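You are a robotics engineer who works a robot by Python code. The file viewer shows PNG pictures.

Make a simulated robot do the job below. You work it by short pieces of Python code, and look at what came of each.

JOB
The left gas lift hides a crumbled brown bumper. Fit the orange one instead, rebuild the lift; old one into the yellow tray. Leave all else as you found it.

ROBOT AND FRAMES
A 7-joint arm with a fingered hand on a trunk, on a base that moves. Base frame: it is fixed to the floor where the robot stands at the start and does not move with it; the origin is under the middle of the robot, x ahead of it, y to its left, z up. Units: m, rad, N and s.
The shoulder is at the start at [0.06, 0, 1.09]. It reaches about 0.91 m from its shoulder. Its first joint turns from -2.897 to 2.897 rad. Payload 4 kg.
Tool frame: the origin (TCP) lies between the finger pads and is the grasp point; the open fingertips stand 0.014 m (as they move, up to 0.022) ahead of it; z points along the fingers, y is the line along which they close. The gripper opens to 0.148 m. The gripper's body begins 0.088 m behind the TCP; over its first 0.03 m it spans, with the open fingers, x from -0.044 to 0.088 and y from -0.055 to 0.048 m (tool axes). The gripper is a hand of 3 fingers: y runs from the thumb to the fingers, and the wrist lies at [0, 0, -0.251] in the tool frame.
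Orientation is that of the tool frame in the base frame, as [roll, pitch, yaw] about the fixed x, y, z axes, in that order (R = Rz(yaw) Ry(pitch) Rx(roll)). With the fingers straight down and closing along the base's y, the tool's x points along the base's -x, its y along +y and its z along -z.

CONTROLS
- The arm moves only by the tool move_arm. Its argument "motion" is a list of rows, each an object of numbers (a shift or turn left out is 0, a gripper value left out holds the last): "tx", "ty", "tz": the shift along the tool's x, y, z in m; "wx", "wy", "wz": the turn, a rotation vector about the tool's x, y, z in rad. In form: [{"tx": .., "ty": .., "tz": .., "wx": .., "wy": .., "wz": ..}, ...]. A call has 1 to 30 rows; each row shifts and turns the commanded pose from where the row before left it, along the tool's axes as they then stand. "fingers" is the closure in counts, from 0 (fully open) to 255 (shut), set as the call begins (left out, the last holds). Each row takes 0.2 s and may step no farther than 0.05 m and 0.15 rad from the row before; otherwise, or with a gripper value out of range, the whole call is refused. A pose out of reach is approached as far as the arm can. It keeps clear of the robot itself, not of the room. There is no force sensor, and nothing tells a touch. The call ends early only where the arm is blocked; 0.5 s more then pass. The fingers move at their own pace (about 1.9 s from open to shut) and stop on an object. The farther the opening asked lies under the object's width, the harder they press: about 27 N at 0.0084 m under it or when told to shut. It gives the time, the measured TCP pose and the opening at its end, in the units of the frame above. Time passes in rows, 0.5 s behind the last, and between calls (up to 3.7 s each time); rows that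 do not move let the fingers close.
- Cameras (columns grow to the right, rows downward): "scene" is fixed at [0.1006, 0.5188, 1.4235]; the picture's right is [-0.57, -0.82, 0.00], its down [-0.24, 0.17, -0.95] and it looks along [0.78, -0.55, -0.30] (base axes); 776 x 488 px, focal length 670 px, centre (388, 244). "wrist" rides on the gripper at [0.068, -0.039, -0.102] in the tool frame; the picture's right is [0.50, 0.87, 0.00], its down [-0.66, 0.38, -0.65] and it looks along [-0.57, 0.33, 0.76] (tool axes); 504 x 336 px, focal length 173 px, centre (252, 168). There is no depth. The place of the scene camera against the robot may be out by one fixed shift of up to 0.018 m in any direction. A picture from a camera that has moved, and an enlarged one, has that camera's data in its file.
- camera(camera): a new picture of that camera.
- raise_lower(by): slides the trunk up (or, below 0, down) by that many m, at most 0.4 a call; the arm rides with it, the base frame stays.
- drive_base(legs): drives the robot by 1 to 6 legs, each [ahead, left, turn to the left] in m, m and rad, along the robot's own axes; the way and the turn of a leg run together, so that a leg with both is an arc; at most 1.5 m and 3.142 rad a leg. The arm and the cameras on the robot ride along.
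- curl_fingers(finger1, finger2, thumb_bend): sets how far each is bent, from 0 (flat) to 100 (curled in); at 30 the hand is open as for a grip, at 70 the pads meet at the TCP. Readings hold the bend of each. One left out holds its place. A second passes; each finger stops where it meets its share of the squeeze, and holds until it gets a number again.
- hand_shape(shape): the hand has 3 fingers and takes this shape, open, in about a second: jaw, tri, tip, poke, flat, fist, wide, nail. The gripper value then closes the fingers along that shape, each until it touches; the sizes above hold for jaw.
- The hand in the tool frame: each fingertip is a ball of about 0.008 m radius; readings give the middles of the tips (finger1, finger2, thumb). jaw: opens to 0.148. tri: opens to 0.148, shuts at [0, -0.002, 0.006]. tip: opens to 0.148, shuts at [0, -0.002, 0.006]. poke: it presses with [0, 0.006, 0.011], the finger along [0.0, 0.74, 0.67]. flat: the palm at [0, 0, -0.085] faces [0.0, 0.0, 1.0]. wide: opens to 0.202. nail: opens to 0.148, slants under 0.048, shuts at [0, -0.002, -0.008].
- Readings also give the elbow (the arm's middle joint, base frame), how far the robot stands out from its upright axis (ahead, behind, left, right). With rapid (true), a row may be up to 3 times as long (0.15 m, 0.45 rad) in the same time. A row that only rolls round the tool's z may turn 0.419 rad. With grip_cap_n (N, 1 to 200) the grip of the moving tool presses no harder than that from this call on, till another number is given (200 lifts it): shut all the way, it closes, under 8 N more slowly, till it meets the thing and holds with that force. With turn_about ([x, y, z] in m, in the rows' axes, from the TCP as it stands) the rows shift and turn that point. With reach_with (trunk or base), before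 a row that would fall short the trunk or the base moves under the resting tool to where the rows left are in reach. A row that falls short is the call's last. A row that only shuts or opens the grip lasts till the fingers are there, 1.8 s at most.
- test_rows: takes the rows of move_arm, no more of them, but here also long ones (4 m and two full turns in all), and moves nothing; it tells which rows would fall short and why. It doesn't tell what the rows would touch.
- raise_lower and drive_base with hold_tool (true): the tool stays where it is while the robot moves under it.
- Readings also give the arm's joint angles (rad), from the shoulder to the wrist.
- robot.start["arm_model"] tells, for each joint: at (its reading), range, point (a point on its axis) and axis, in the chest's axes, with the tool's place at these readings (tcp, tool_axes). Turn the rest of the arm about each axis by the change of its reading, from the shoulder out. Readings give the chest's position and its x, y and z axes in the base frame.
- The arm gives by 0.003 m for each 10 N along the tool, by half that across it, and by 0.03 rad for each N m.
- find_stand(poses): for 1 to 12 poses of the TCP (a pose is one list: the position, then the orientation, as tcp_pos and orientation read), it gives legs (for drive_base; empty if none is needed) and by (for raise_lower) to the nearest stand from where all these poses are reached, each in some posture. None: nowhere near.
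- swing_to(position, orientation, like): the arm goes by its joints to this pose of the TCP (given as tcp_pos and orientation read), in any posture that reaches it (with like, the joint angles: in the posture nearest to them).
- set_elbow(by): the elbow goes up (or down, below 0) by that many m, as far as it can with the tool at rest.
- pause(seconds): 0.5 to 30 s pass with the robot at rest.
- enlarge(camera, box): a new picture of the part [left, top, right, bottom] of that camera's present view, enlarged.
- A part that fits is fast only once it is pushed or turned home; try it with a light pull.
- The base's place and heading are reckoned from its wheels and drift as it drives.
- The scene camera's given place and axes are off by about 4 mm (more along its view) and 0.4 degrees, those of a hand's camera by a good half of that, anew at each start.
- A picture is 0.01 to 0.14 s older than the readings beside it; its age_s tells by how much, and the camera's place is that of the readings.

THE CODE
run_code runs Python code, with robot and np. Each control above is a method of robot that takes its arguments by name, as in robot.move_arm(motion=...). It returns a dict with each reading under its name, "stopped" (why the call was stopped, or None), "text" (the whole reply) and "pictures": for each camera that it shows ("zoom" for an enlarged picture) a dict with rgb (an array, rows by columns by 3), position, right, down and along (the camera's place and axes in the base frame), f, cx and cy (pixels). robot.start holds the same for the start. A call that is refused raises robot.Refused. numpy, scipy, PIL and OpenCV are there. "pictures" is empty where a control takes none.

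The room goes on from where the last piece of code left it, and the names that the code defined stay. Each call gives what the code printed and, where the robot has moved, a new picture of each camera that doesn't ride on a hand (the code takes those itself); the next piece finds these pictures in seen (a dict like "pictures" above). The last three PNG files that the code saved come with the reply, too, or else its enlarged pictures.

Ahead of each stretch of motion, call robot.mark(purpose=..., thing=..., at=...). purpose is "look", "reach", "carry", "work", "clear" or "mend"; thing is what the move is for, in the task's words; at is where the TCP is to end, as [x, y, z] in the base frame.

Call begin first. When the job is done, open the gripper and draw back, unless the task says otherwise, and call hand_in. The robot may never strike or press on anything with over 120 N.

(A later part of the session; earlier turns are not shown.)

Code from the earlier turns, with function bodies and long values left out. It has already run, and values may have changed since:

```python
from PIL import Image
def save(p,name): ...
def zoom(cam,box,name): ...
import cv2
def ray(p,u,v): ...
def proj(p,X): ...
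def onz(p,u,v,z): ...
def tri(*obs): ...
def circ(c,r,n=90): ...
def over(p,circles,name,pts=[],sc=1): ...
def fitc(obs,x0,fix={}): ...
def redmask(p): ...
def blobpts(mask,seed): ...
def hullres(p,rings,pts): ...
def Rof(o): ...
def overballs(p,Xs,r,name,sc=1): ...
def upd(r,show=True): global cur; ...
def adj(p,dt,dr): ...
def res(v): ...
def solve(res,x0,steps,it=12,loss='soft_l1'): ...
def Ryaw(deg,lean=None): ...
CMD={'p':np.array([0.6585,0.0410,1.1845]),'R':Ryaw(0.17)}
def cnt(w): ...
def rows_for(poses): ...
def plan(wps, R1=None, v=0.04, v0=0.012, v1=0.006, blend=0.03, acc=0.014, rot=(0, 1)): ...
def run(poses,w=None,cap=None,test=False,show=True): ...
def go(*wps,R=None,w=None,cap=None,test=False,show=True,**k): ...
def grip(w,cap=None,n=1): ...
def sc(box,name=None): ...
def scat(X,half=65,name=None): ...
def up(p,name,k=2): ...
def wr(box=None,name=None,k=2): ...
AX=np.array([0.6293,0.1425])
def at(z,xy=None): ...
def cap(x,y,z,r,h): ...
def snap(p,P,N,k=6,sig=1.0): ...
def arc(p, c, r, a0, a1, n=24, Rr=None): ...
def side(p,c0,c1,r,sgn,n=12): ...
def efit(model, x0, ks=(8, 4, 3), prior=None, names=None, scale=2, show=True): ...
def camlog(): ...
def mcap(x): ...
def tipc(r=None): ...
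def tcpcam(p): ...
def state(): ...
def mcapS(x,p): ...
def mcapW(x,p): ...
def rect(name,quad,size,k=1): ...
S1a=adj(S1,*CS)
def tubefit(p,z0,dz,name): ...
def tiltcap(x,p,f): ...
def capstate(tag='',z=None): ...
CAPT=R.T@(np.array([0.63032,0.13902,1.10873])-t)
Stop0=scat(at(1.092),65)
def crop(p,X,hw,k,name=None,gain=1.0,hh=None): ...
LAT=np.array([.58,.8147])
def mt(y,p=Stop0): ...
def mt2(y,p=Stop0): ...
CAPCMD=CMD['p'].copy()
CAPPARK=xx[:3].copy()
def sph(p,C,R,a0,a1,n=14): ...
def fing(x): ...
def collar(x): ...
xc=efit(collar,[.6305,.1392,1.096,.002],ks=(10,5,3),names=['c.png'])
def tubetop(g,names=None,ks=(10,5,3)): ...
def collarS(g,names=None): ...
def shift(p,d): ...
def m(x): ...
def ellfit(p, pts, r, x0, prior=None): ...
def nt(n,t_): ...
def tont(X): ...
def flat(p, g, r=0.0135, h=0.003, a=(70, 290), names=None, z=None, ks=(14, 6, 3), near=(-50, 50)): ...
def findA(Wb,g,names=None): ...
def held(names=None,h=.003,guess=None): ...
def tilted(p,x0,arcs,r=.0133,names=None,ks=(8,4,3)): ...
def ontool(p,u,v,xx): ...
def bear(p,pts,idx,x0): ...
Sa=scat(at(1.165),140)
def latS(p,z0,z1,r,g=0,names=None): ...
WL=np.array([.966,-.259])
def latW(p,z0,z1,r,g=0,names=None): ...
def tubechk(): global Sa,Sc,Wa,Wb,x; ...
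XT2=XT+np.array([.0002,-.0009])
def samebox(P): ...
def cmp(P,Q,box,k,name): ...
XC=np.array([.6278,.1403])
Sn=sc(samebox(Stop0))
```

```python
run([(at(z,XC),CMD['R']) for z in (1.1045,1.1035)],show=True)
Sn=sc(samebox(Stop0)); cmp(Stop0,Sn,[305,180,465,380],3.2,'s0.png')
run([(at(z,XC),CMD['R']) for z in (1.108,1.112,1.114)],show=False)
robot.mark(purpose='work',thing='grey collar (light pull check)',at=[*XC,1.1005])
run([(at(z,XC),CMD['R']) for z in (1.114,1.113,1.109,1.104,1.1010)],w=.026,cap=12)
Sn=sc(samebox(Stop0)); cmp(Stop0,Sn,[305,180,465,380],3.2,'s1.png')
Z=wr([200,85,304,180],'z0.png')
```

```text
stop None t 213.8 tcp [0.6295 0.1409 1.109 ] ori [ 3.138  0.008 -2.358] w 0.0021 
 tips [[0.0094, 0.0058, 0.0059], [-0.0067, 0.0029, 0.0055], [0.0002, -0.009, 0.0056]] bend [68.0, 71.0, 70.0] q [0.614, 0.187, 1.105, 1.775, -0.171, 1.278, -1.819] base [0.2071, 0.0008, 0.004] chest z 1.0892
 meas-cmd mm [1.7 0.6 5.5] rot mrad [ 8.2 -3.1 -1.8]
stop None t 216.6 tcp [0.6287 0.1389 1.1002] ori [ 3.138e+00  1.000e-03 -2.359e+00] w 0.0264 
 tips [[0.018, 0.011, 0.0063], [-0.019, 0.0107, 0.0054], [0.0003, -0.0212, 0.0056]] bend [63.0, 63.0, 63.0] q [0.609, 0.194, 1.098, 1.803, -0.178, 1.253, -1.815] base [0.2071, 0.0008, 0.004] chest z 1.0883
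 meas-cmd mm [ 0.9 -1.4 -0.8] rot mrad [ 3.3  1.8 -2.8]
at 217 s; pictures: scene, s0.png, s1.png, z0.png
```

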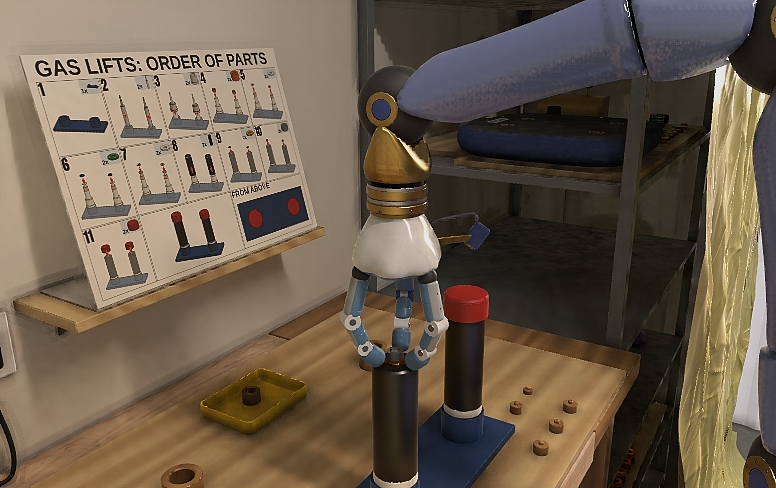

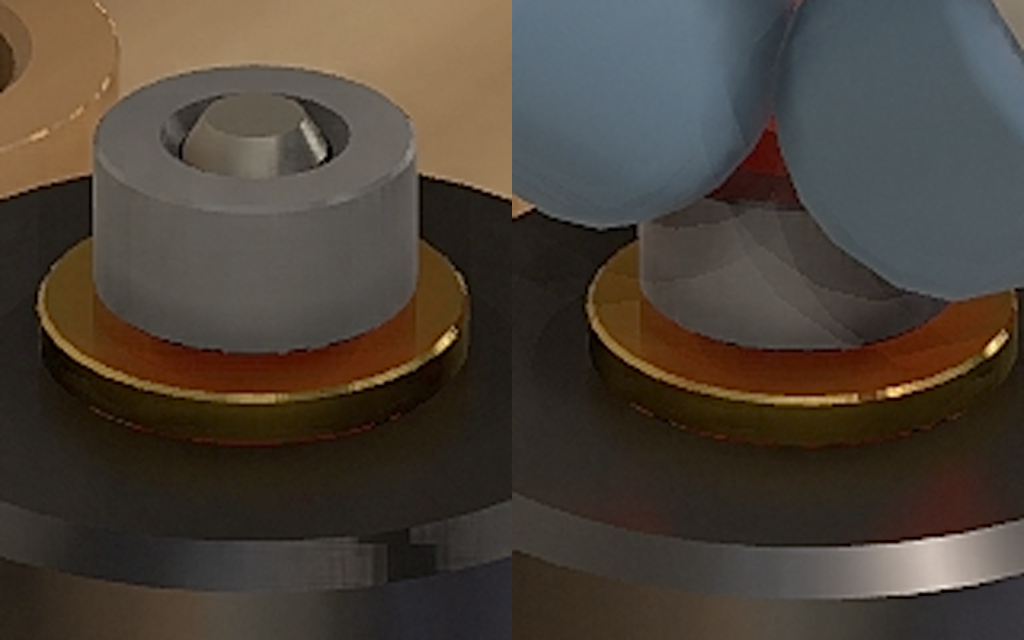

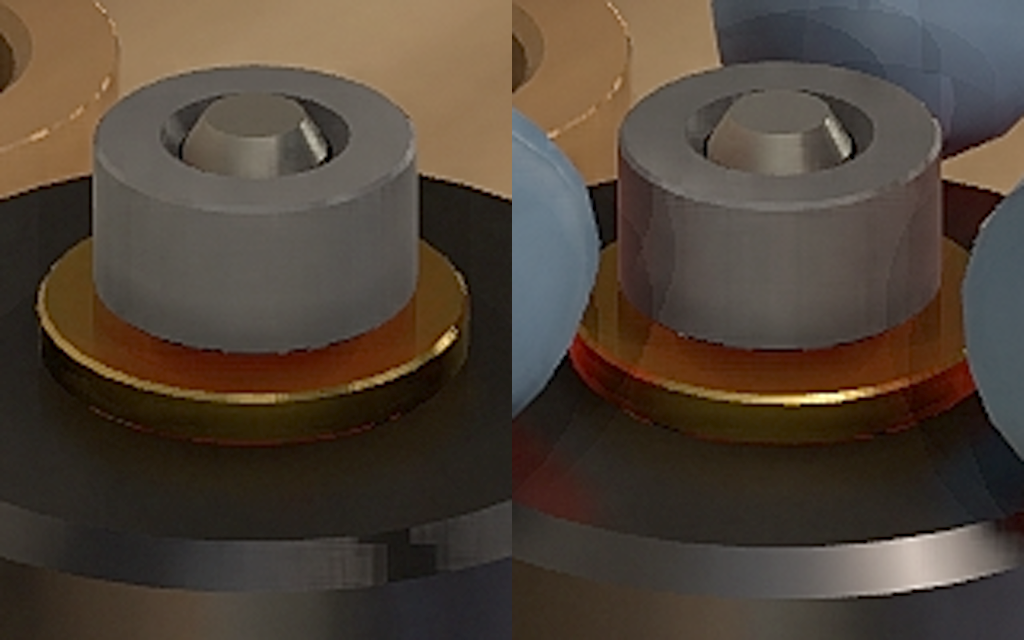

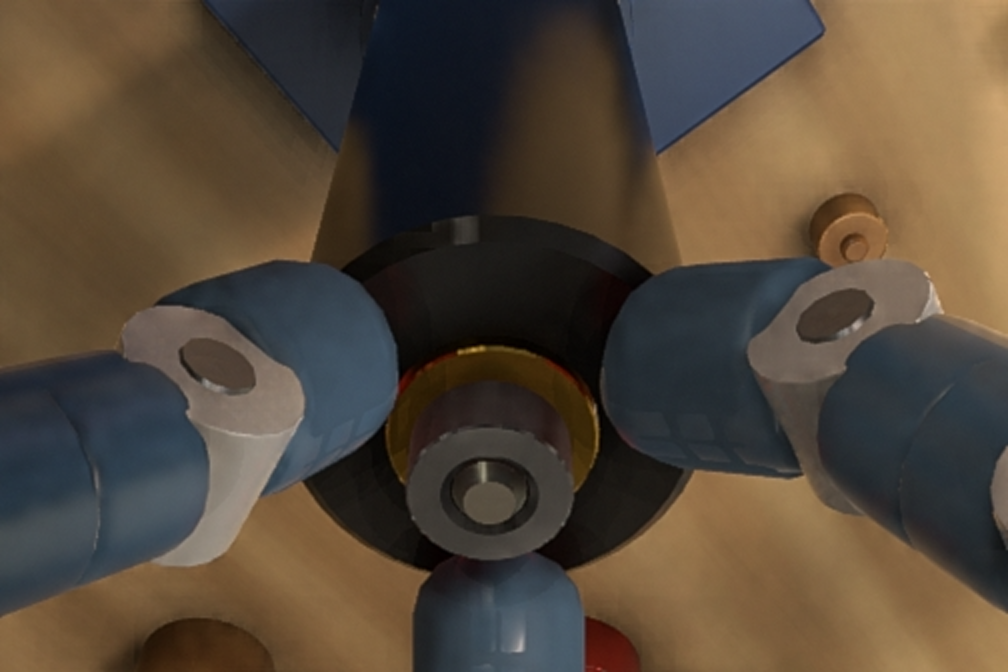

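```python
run([(at(1.1000,XC),CMD['R'])]*3,w=0,cap=9,show=False)
run([(at(z,XC),CMD['R']) for z in (1.1015,1.103,1.1045)])
Sn=sc(samebox(Stop0)); cmp(Stop0,Sn,[305,160,465,360],3.2,'s1.png')
Z=wr([200,85,304,180],'z0.png')
```

```text
stop None t 218.6 tcp [0.6295 0.1404 1.1024] ori [ 3.139  0.    -2.36 ] w 0.0124 
 tips [[0.0105, 0.0074, 0.0055], [-0.0121, 0.0076, 0.0067], [0.0005, -0.0136, 0.0046]] bend [67.0, 66.0, 67.0] q [0.607, 0.194, 1.096, 1.794, -0.178, 1.264, -1.815] base [0.2071, 0.0008, 0.004] chest z 1.0883
 meas-cmd mm [ 1.7  0.1 -2.1] rot mrad [ 1.8  1.8 -3.8]
at 219 s; pictures: scene, s1.png, z0.png
```

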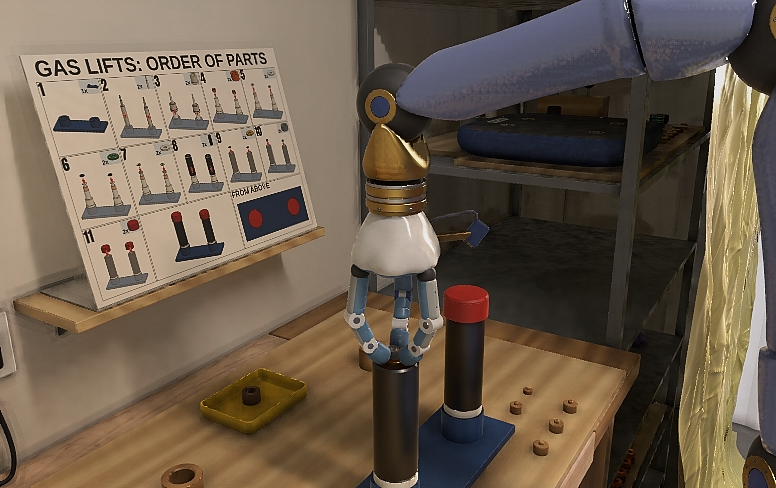

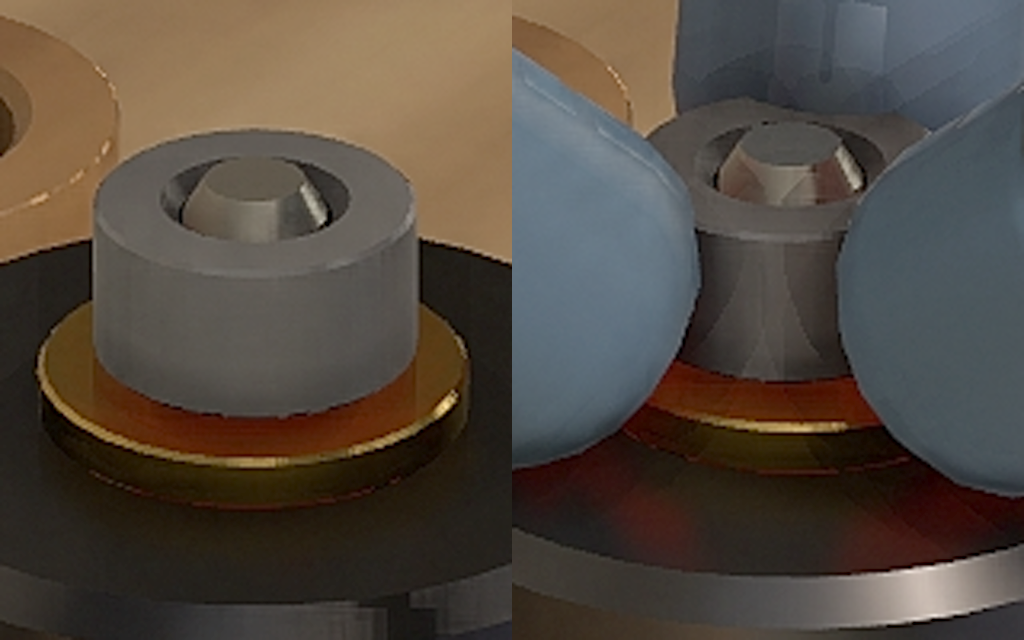

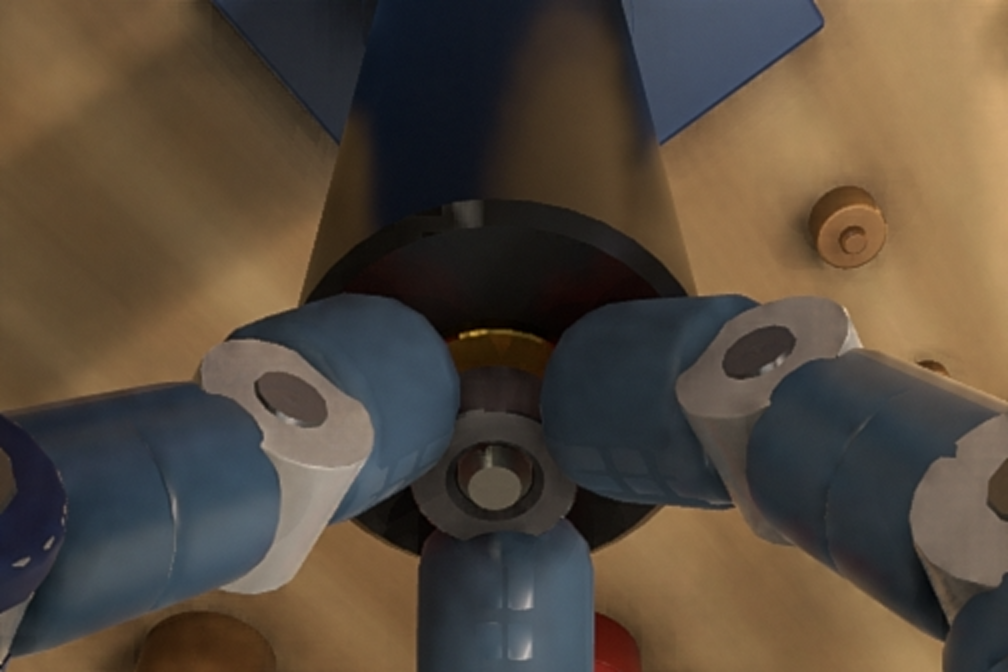

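```python
XC2=XC+.0008*LAT
run([(at(z,XC2),CMD['R']) for z in (1.102,1.1000)],show=False)
robot.mark(purpose='clear',thing='grey collar',at=[*XC2,1.125])
CC=np.array(CAPCMD[:2])+np.array([.0008,.0012]); u3=(CC-XC2)/np.linalg.norm(CC-XC2)
run([(at(1.1008,XC2),CMD['R'])]*2,w=.074,cap=25,show=False) if False else None
robot.mark(purpose='reach',thing='red cap',at=[*CC,0.908])
run([(at(1.1005,XC2),CMD['R']),(at(1.101,XC2),CMD['R'])]+[q for q in plan([at(1.134,XC2),at(1.130,XC2+.085*u3),at(1.0,CC),at(.945,CC)],blend=[.014,.03,.04],v=.036,v0=.008,v1=.005,acc=.009)],w=.074,cap=25)
W=wr(name='w0.png')
Sn=sc(samebox(Stop0)); cmp(Stop0,Sn,[305,180,465,380],3.2,'s1.png')
print(CAPT)
S=scat(at(1.02),110,'s0.png')
```

```text
stop None t 224.5 tcp [0.6681 0.3666 0.9436] ori [ 3.139  0.    -2.358] w 0.0732 
 tips [[0.039, 0.0216, 0.0058], [-0.0384, 0.0221, 0.0064], [0.0, -0.0448, 0.0061]] bend [50.0, 50.0, 50.0] q [-0.239, 0.855, 0.836, 1.395, -0.649, 1.176, -1.199] base [0.2071, 0.0008, 0.004] chest z 1.0885
 meas-cmd mm [ 2.3  0.4 -1.4] rot mrad [ 1.8  1.8 -1.8]
[-0.00116013 -0.00040517 -0.01156078]
at 225 s; pictures: scene, w0.png, s1.png, s0.png
```

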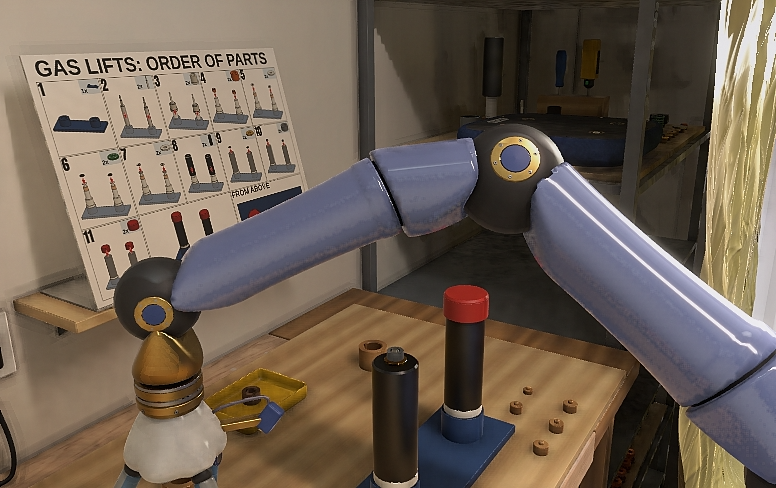

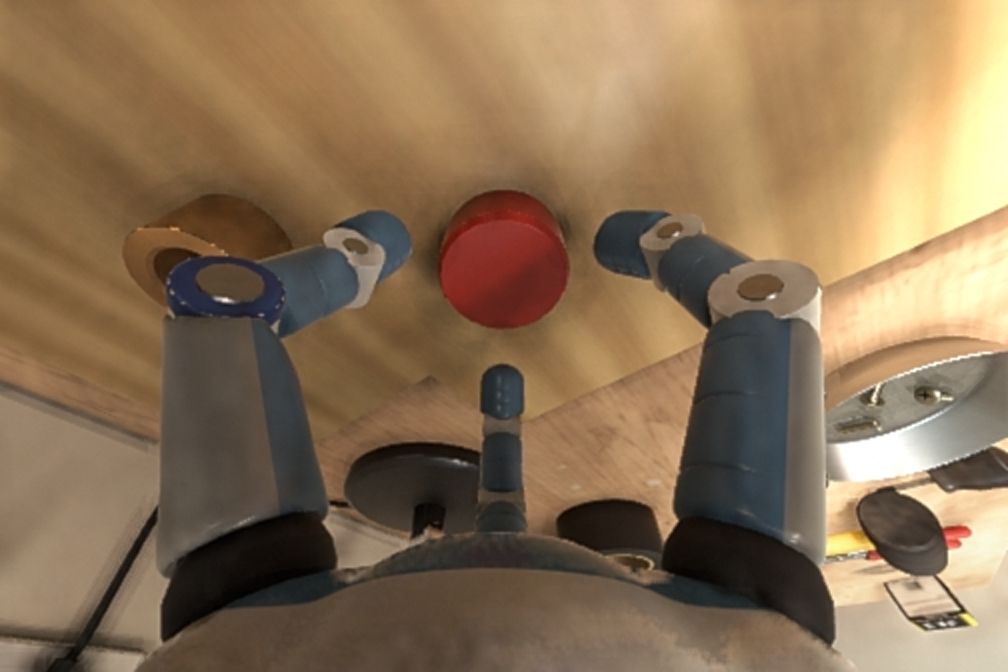

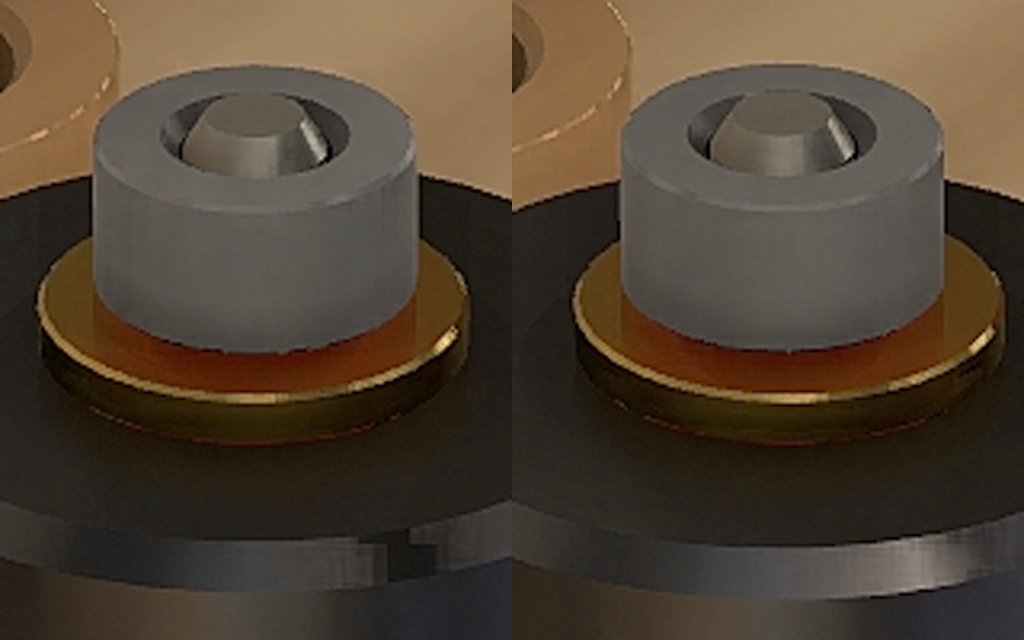

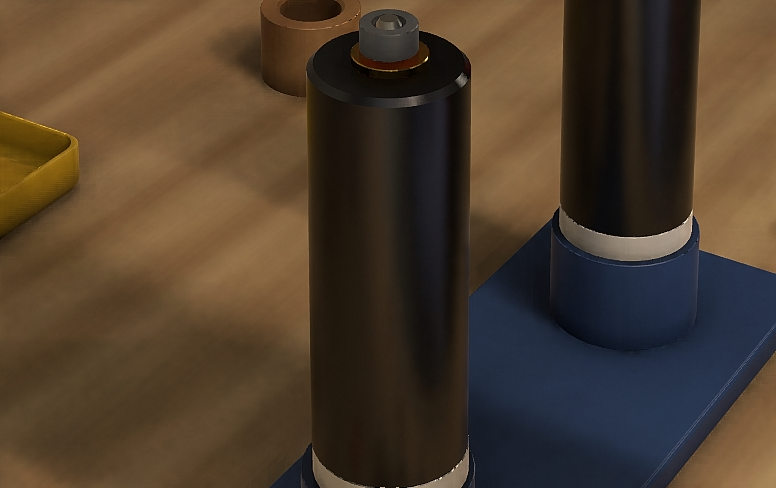

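```python
Wb=wr([202,85,302,175]); t,R=tcpcam(Wb)
x=efit(lambda x:mcapW(np.r_[x,.0285,.029],Wb),CAPPARK,ks=(14,8,3),names=['z0.png']); rel=R.T@(x-t); print('rel',(rel*1000).round(1))
CC=CMD['p'][:2]+(R@np.array([rel[0]-.0003,rel[1]+.0005,0]))[:2]; print(CC)
if np.linalg.norm(rel[:2])<.005:
    go(at(.93,CC),at(.9105,CC),v=.009,v0=.005,v1=.003,blend=.008,show=False)
    grip(0,7)
    Wb=wr([190,105,314,200]); t,R=tcpcam(Wb)
    x=efit(lambda x:tiltcap(x,Wb,0),np.r_[x,0,0],ks=(14,8,3),names=['z1.png']); print((R.T@(x[:3]-t)*1000).round(1))
```

```text
fit [0.66856 0.36659 0.92159] med res px 0.29 p80 0.53
rel [-0.2  0.5 23.2]
[0.6654359  0.36725222]
stop None t 227.5 tcp [0.6664 0.3666 0.9109] ori [ 3.139  0.    -2.358] w 0.0511 
 tips [[0.0292, 0.0164, 0.0065], [-0.0299, 0.0166, 0.0063], [-0.0001, -0.0334, 0.0063]] bend [56.0, 56.0, 57.0] q [-0.253, 0.897, 0.805, 1.424, -0.679, 1.108, -1.178] base [0.2071, 0.0008, 0.004] chest z 1.0885
 meas-cmd mm [ 1.  -0.7  0.4] rot mrad [ 1.8  1.8 -1.8]
 fit [0.66722 0.36612 0.92135 0.00307 0.01429] med res px 0.24 p80 0.61
[  0.5  -0.5 -11. ]
at 227 s; pictures: scene, z0.png, z1.png
```

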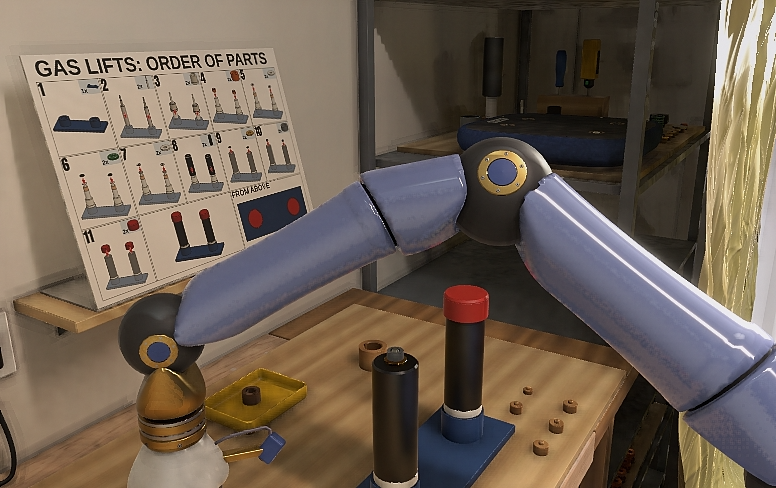

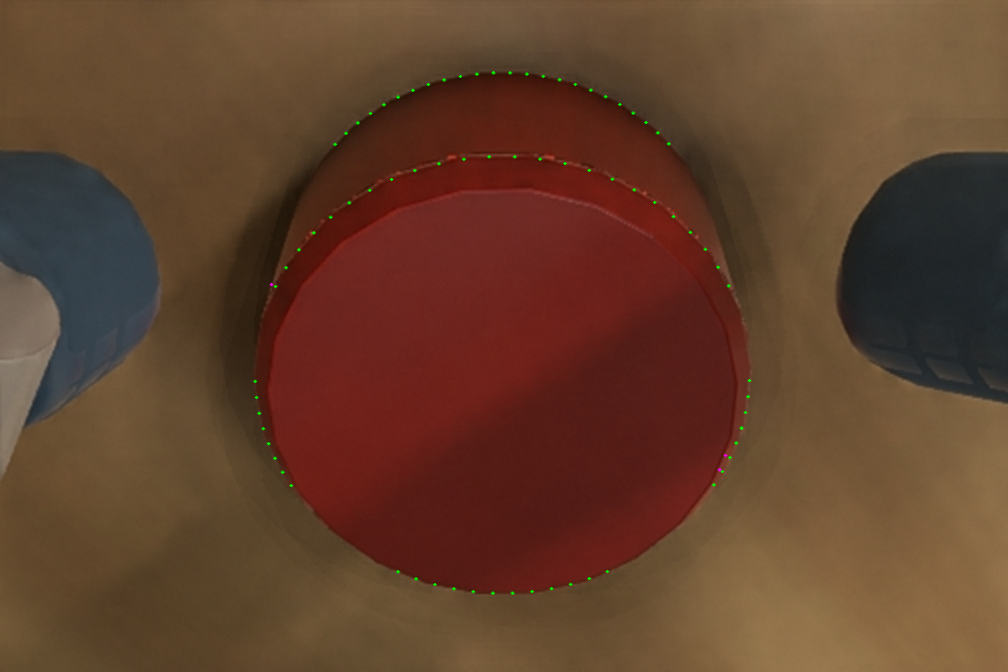

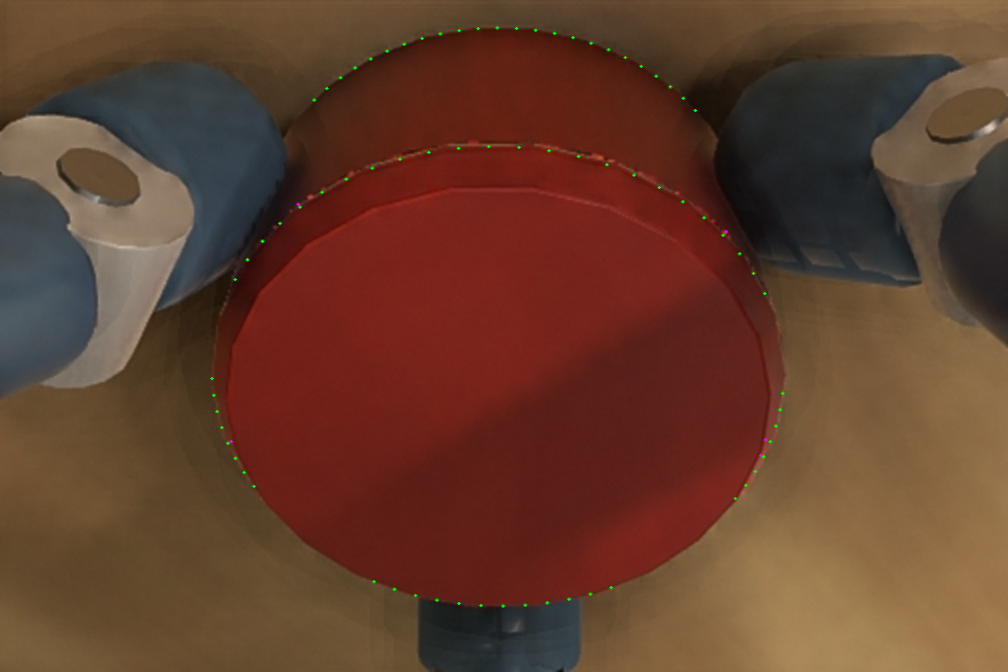

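```python
XK=np.array([.6278,.1403])
robot.mark(purpose='carry',thing='red cap',at=[*XK,1.108])
run([(CMD['p'],CMD['R'])]+plan([at(1.0,CC),at(1.14,XK+.085*u3),at(1.142,XK),at(1.110,XK)],blend=[.04,.03,.016],v=.034,v0=.006,v1=.003,acc=.009),cap=27)
def capchk(g=None):
    global xc,Wb,Sa
    pw=wr(); t,R=tcpcam(pw); Wb=wr([190,70,314,200])
    xc=efit(lambda x:tiltcap(x,Wb,0),np.r_[t+R@np.array([0,0,-.011]) if g is None else g,0,0],ks=(14,8,3),names=['z1.png']); print(' in tool',(R.T@(xc[:3]-t)*1000).round(1))
    Sa=scat(at(1.085),65,'s0.png'); zt=xc[2]
    print(' scene: cap',round(latS(Sa,zt-.025,zt-.006,.0285),2),'tube',round(latS(Sa,1.045,1.06,.025),2))
    print(' wrist: cap',round((xc[:2]-AX)@WL*1000,2),'tube',round(latW(Wb,.99,1.04,.025,names=['z2.png']),2))
capchk()
```

```text
stop None t 231.1 tcp [0.6294 0.1389 1.1096] ori [ 3.137  0.    -2.358] w 0.0505 
 tips [[0.0274, 0.0159, 0.0048], [-0.0299, 0.0166, 0.0063], [-0.0003, -0.0312, 0.0056]] bend [58.0, 56.0, 57.0] q [0.602, 0.178, 1.084, 1.782, -0.161, 1.281, -1.829] base [0.2071, 0.0008, 0.004] chest z 1.0886
 meas-cmd mm [ 1.6 -1.4 -0.4] rot mrad [ 3.3  3.2 -1.8]
 fit [0.62909 0.13995 1.12113 0.01018 0.01634] med res px 0.26 p80 0.74
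 in tool [ -0.2  -0.3 -11.7]
 scene: cap -1.09 tube -0.77
 wrist: cap 0.46 tube 0.79
at 231 s; pictures: scene, z1.png, s0.png, z2.png
```

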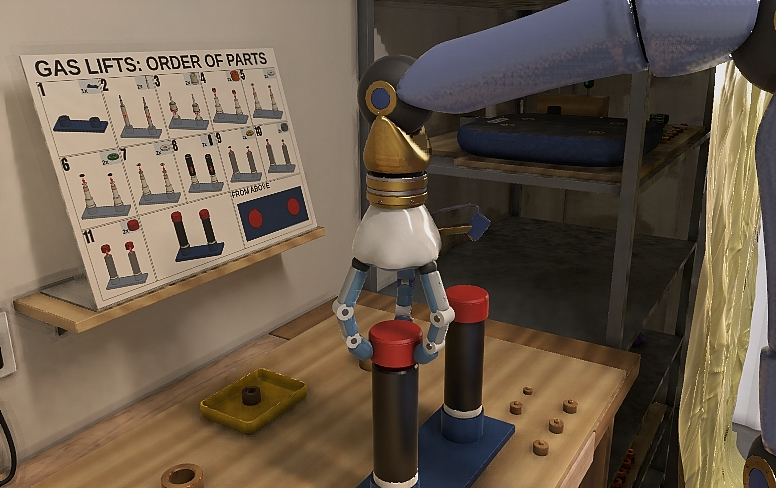

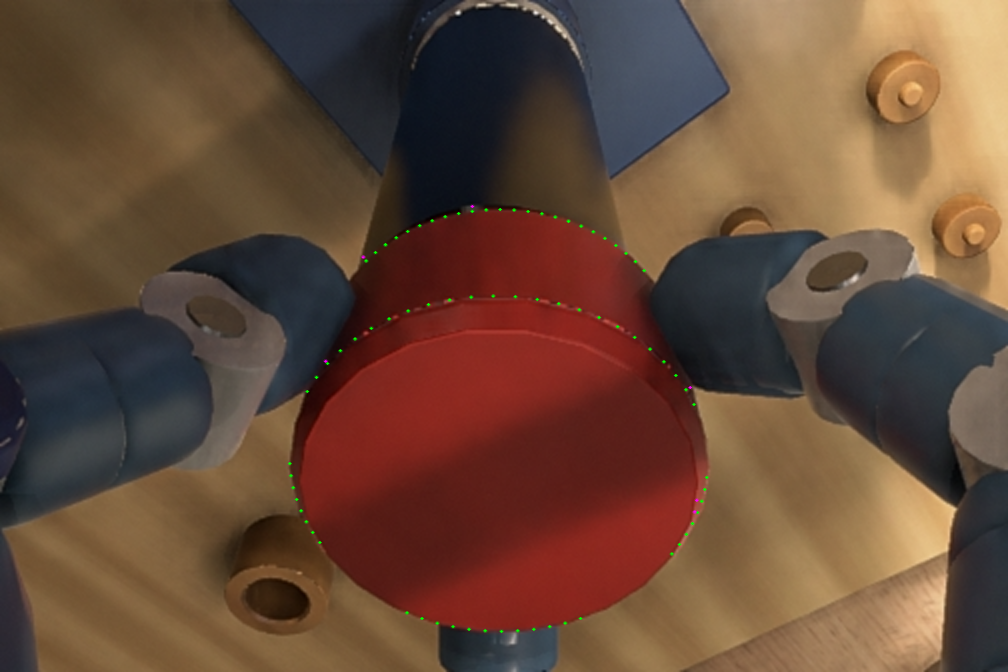

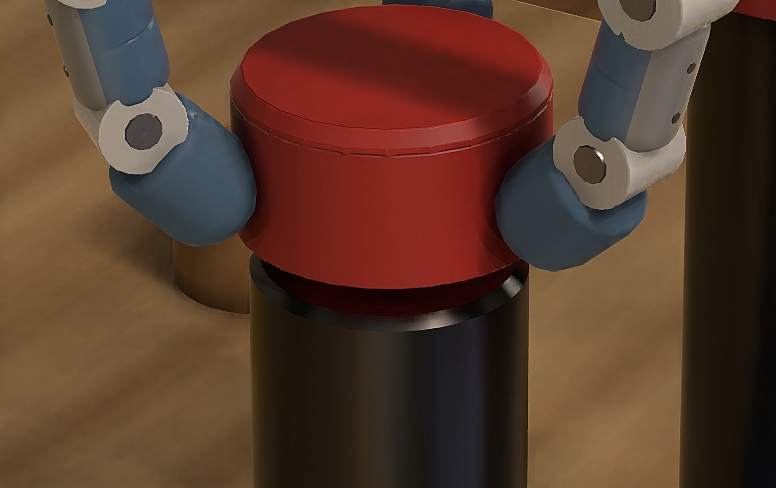

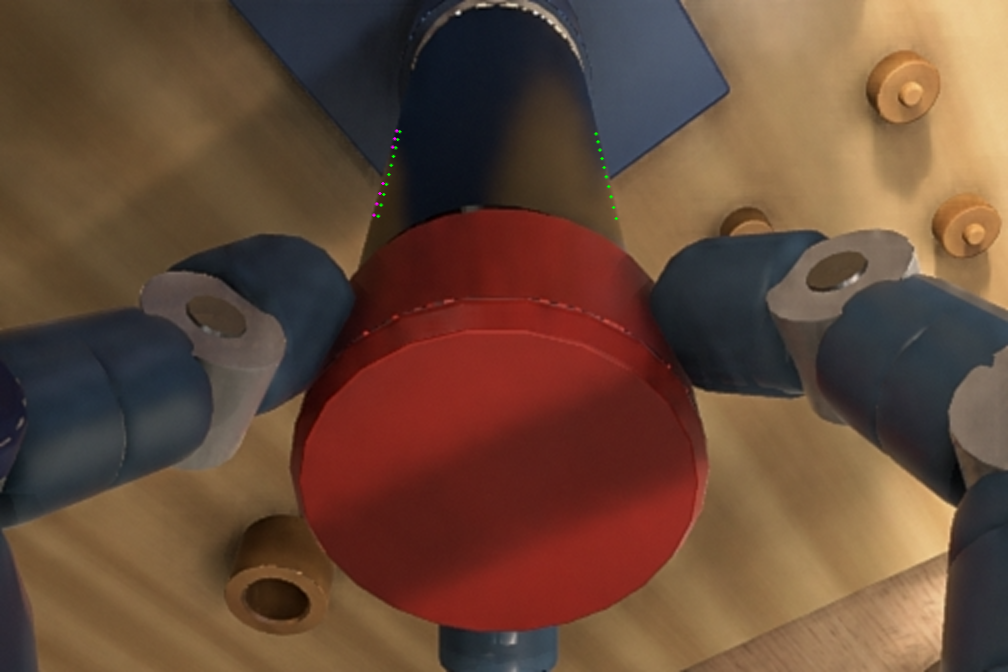

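```python
XK=XK+np.array([.0006,0])
robot.mark(purpose='work',thing='red cap (press home)',at=[*XK,1.092])
go(at(1.106,XK),at(1.0905,XK),v=.003,v0=.002,v1=.0015,blend=.002)
capchk()
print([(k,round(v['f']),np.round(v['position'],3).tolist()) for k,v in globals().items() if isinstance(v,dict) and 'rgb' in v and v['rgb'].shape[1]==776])
```

```text
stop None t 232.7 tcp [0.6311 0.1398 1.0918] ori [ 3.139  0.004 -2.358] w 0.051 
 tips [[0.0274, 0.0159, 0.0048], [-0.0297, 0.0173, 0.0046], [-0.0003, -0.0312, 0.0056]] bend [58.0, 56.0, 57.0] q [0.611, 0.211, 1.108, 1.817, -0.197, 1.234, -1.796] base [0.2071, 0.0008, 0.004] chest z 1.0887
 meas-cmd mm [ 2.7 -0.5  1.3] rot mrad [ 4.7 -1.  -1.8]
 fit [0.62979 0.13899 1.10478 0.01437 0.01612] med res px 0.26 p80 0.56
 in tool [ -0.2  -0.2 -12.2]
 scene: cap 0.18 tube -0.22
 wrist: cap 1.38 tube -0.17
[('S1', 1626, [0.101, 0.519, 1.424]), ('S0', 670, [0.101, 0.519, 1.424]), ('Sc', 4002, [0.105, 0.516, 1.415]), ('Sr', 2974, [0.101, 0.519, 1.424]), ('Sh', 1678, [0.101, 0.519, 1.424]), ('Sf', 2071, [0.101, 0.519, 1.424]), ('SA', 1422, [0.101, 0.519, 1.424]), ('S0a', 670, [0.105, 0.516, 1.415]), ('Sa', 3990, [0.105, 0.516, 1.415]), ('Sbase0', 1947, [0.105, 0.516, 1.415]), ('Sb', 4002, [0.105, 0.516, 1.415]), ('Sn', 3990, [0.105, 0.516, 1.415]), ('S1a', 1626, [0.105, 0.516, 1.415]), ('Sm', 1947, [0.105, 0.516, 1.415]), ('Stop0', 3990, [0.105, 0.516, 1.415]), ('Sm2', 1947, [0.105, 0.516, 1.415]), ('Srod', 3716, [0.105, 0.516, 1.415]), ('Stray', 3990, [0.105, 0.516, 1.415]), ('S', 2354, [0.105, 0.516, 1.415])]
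at 233 s; pictures: scene, z1.png, s0.png, z2.png
```

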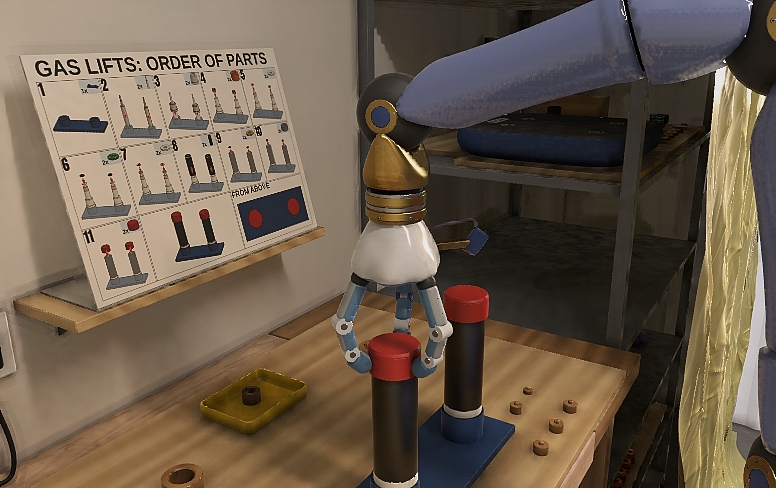

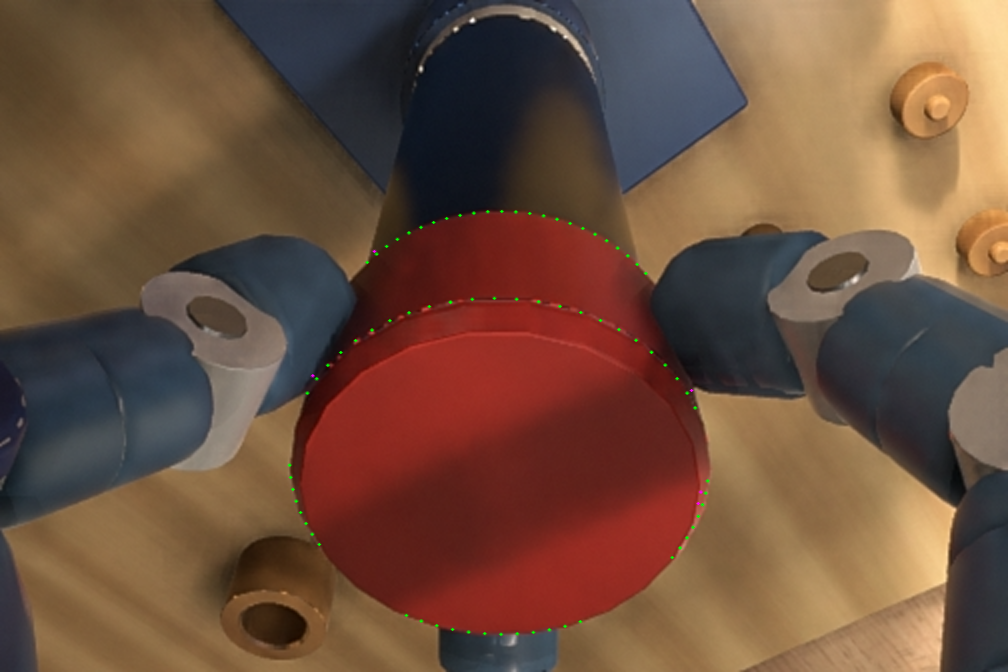

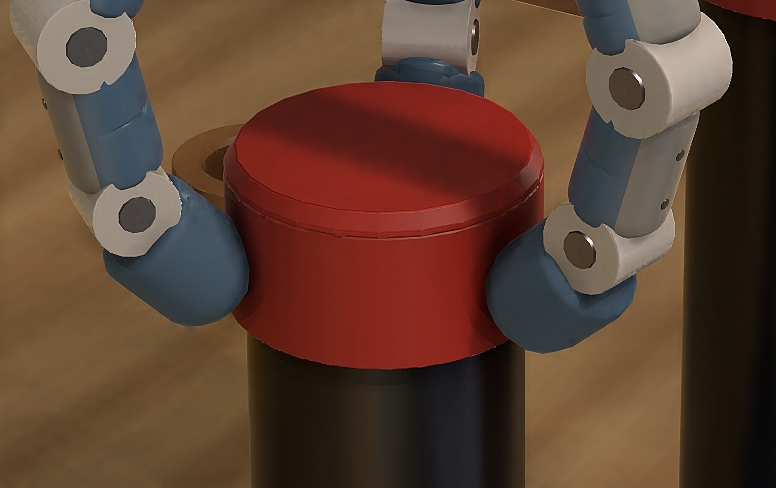

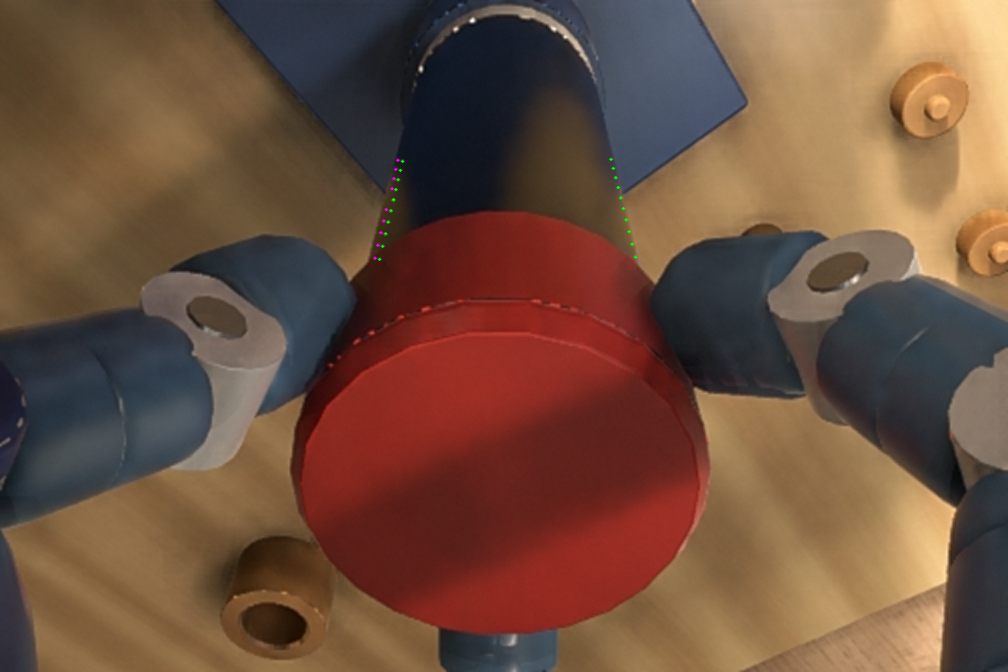

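```python
def capcmp(name='s0.png'):
    Q=sc(samebox(S1a)); u,v_=proj(S1a,at(1.085)); u,v_=int(u),int(v_)
    cmp(S1a,Q,[u-80,v_-75,u+80,v_+85],3.2,name)
    out=[]
    for P in (S1a,Q):
        im=P['rgb'].astype(float); col=(im[v_-75:v_+85,u-10:u+10,0]-im[v_-75:v_+85,u-10:u+10,1]).mean(1)
        d=np.diff(col); i=d.argmin(); w=-d[i-2:i+3].clip(max=0); out.append((np.arange(i-2,i+3)*w).sum()/w.sum())
    k=np.linalg.norm(proj(S1a,at(1.075))-proj(S1a,at(1.076)))
    print('lower rim row ref/now',np.round(out,2),'now is higher by mm',round((out[0]-out[1])/k,2))
capcmp()
```

```text
lower rim row ref/now [125.37 125.6 ] now is higher by mm -0.11
at 233 s; pictures: s0.png
```

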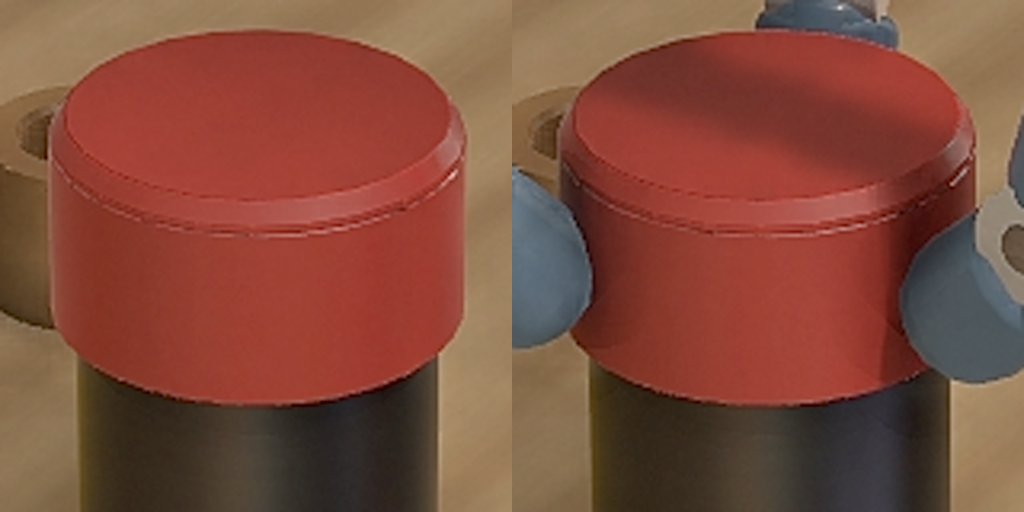

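```python
run([(at(z,XK),CMD['R']) for z in (1.0885,1.0868)])
capcmp('s0.png'); Sb0=scat(at(.985),65)
robot.mark(purpose='work',thing='red cap (light pull check)',at=[*XK,1.096])
run([(at(z,XK),CMD['R']) for z in (1.090,1.093,1.095,1.0968)])
capcmp('s1.png'); Sb1=scat(at(.985),65)
cmp(Sb0,Sb1,[220,340,560,488],1.5,'s2.png')
```

```text
stop None t 233.3 tcp [0.6301 0.1397 1.0922] ori [ 3.141  0.005 -2.36 ] w 0.0509 
 tips [[0.0274, 0.0159, 0.0048], [-0.03, 0.0175, 0.0055], [-0.0003, -0.0312, 0.0056]] bend [58.0, 56.0, 57.0] q [0.611, 0.213, 1.11, 1.819, -0.199, 1.23, -1.796] base [0.2071, 0.0008, 0.004] chest z 1.0903
 meas-cmd mm [ 1.7 -0.6  5.4] rot mrad [ 3.9 -3.1 -3.8]
lower rim row ref/now [125.37 126.24] now is higher by mm -0.42
stop None t 234.4 tcp [0.6297 0.1399 1.0948] ori [ 3.139  0.    -2.357] w 0.0507 
 tips [[0.0274, 0.0159, 0.0048], [-0.03, 0.0175, 0.0055], [-0.0003, -0.0312, 0.0056]] bend [57.0, 56.0, 57.0] q [0.613, 0.208, 1.11, 1.812, -0.194, 1.243, -1.799] base [0.2071, 0.0009, 0.004] chest z 1.0895
 meas-cmd mm [ 1.3 -0.4 -2. ] rot mrad [ 1.8  1.8 -0.8]
lower rim row ref/now [125.37 124.2 ] now is higher by mm 0.57
at 234 s; pictures: scene, s0.png, s1.png, s2.png
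```

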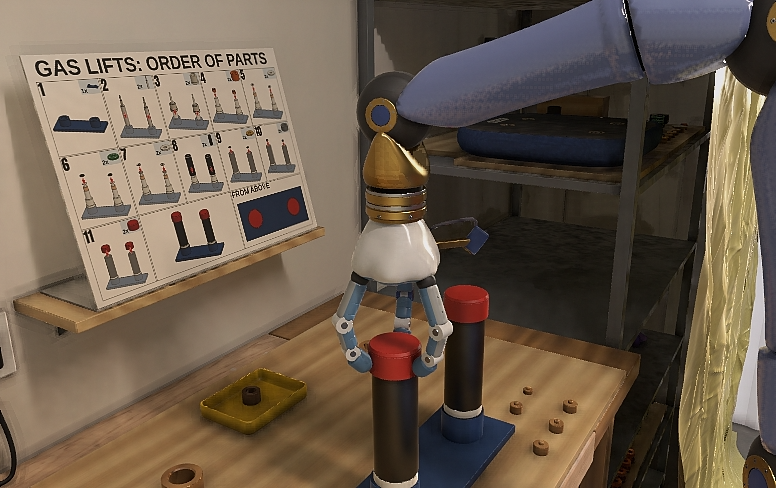

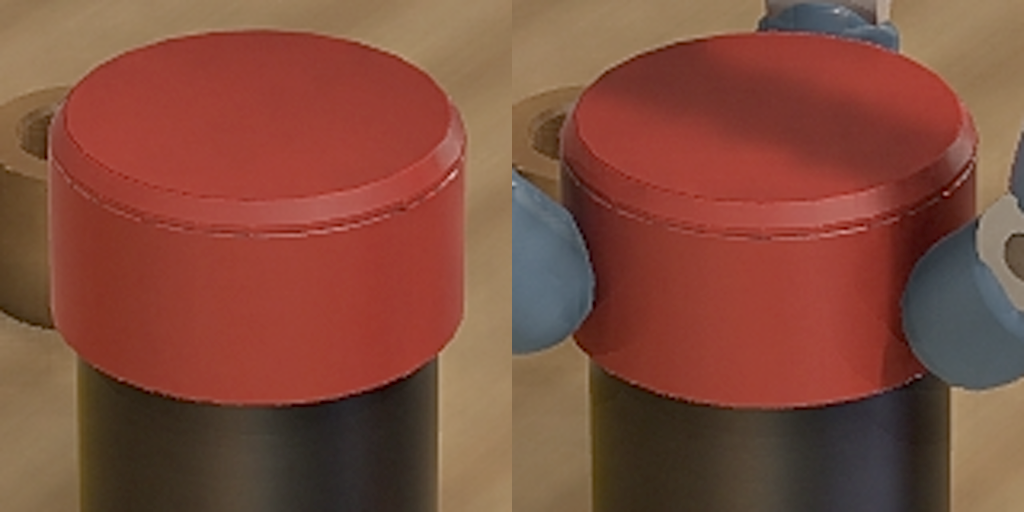

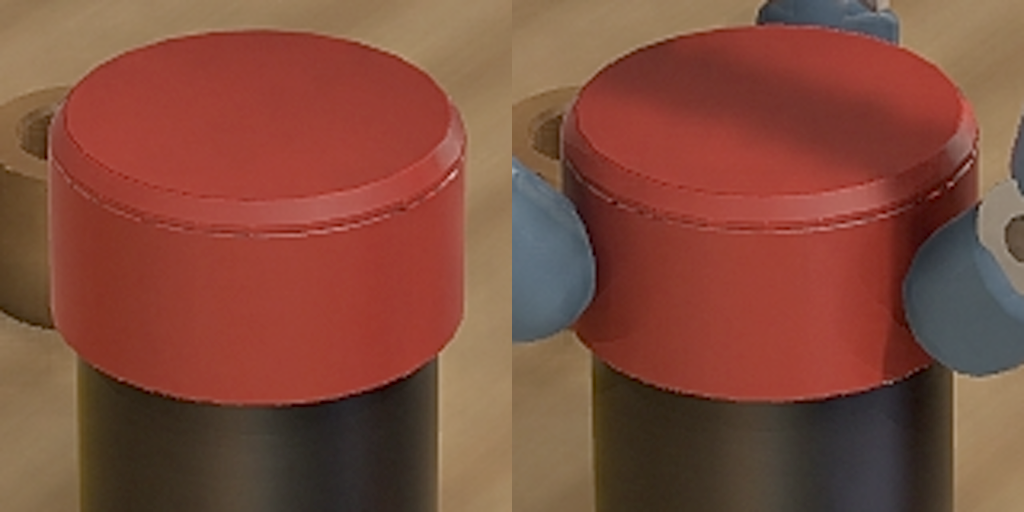

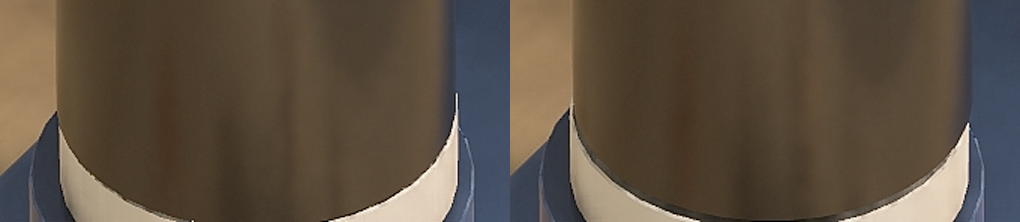

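```python
run([(at(z,XK),CMD['R']) for z in (1.0982,1.0995)])
capcmp('s1.png'); Sb2=scat(at(.985),65)
cmp(Sb0,Sb2,[220,340,560,488],1.5,'s2.png')
Z=wr([212,60,292,120],'z0.png')
```

```text
stop None t 234.9 tcp [0.6302 0.1387 1.0975] ori [ 3.141e+00  2.000e-03 -2.357e+00] w 0.0507 
 tips [[0.0274, 0.0159, 0.0048], [-0.0294, 0.0179, 0.0052], [-0.0003, -0.0312, 0.0056]] bend [57.0, 56.0, 57.0] q [0.618, 0.204, 1.11, 1.806, -0.19, 1.248, -1.805] base [0.2071, 0.0008, 0.004] chest z 1.0897
 meas-cmd mm [ 1.8 -1.6 -2. ] rot mrad [ 1.8 -1.  -0.8]
lower rim row ref/now [125.37 119.41] now is higher by mm 2.92
at 235 s; pictures: scene, s1.png, s2.png, z0.png
```

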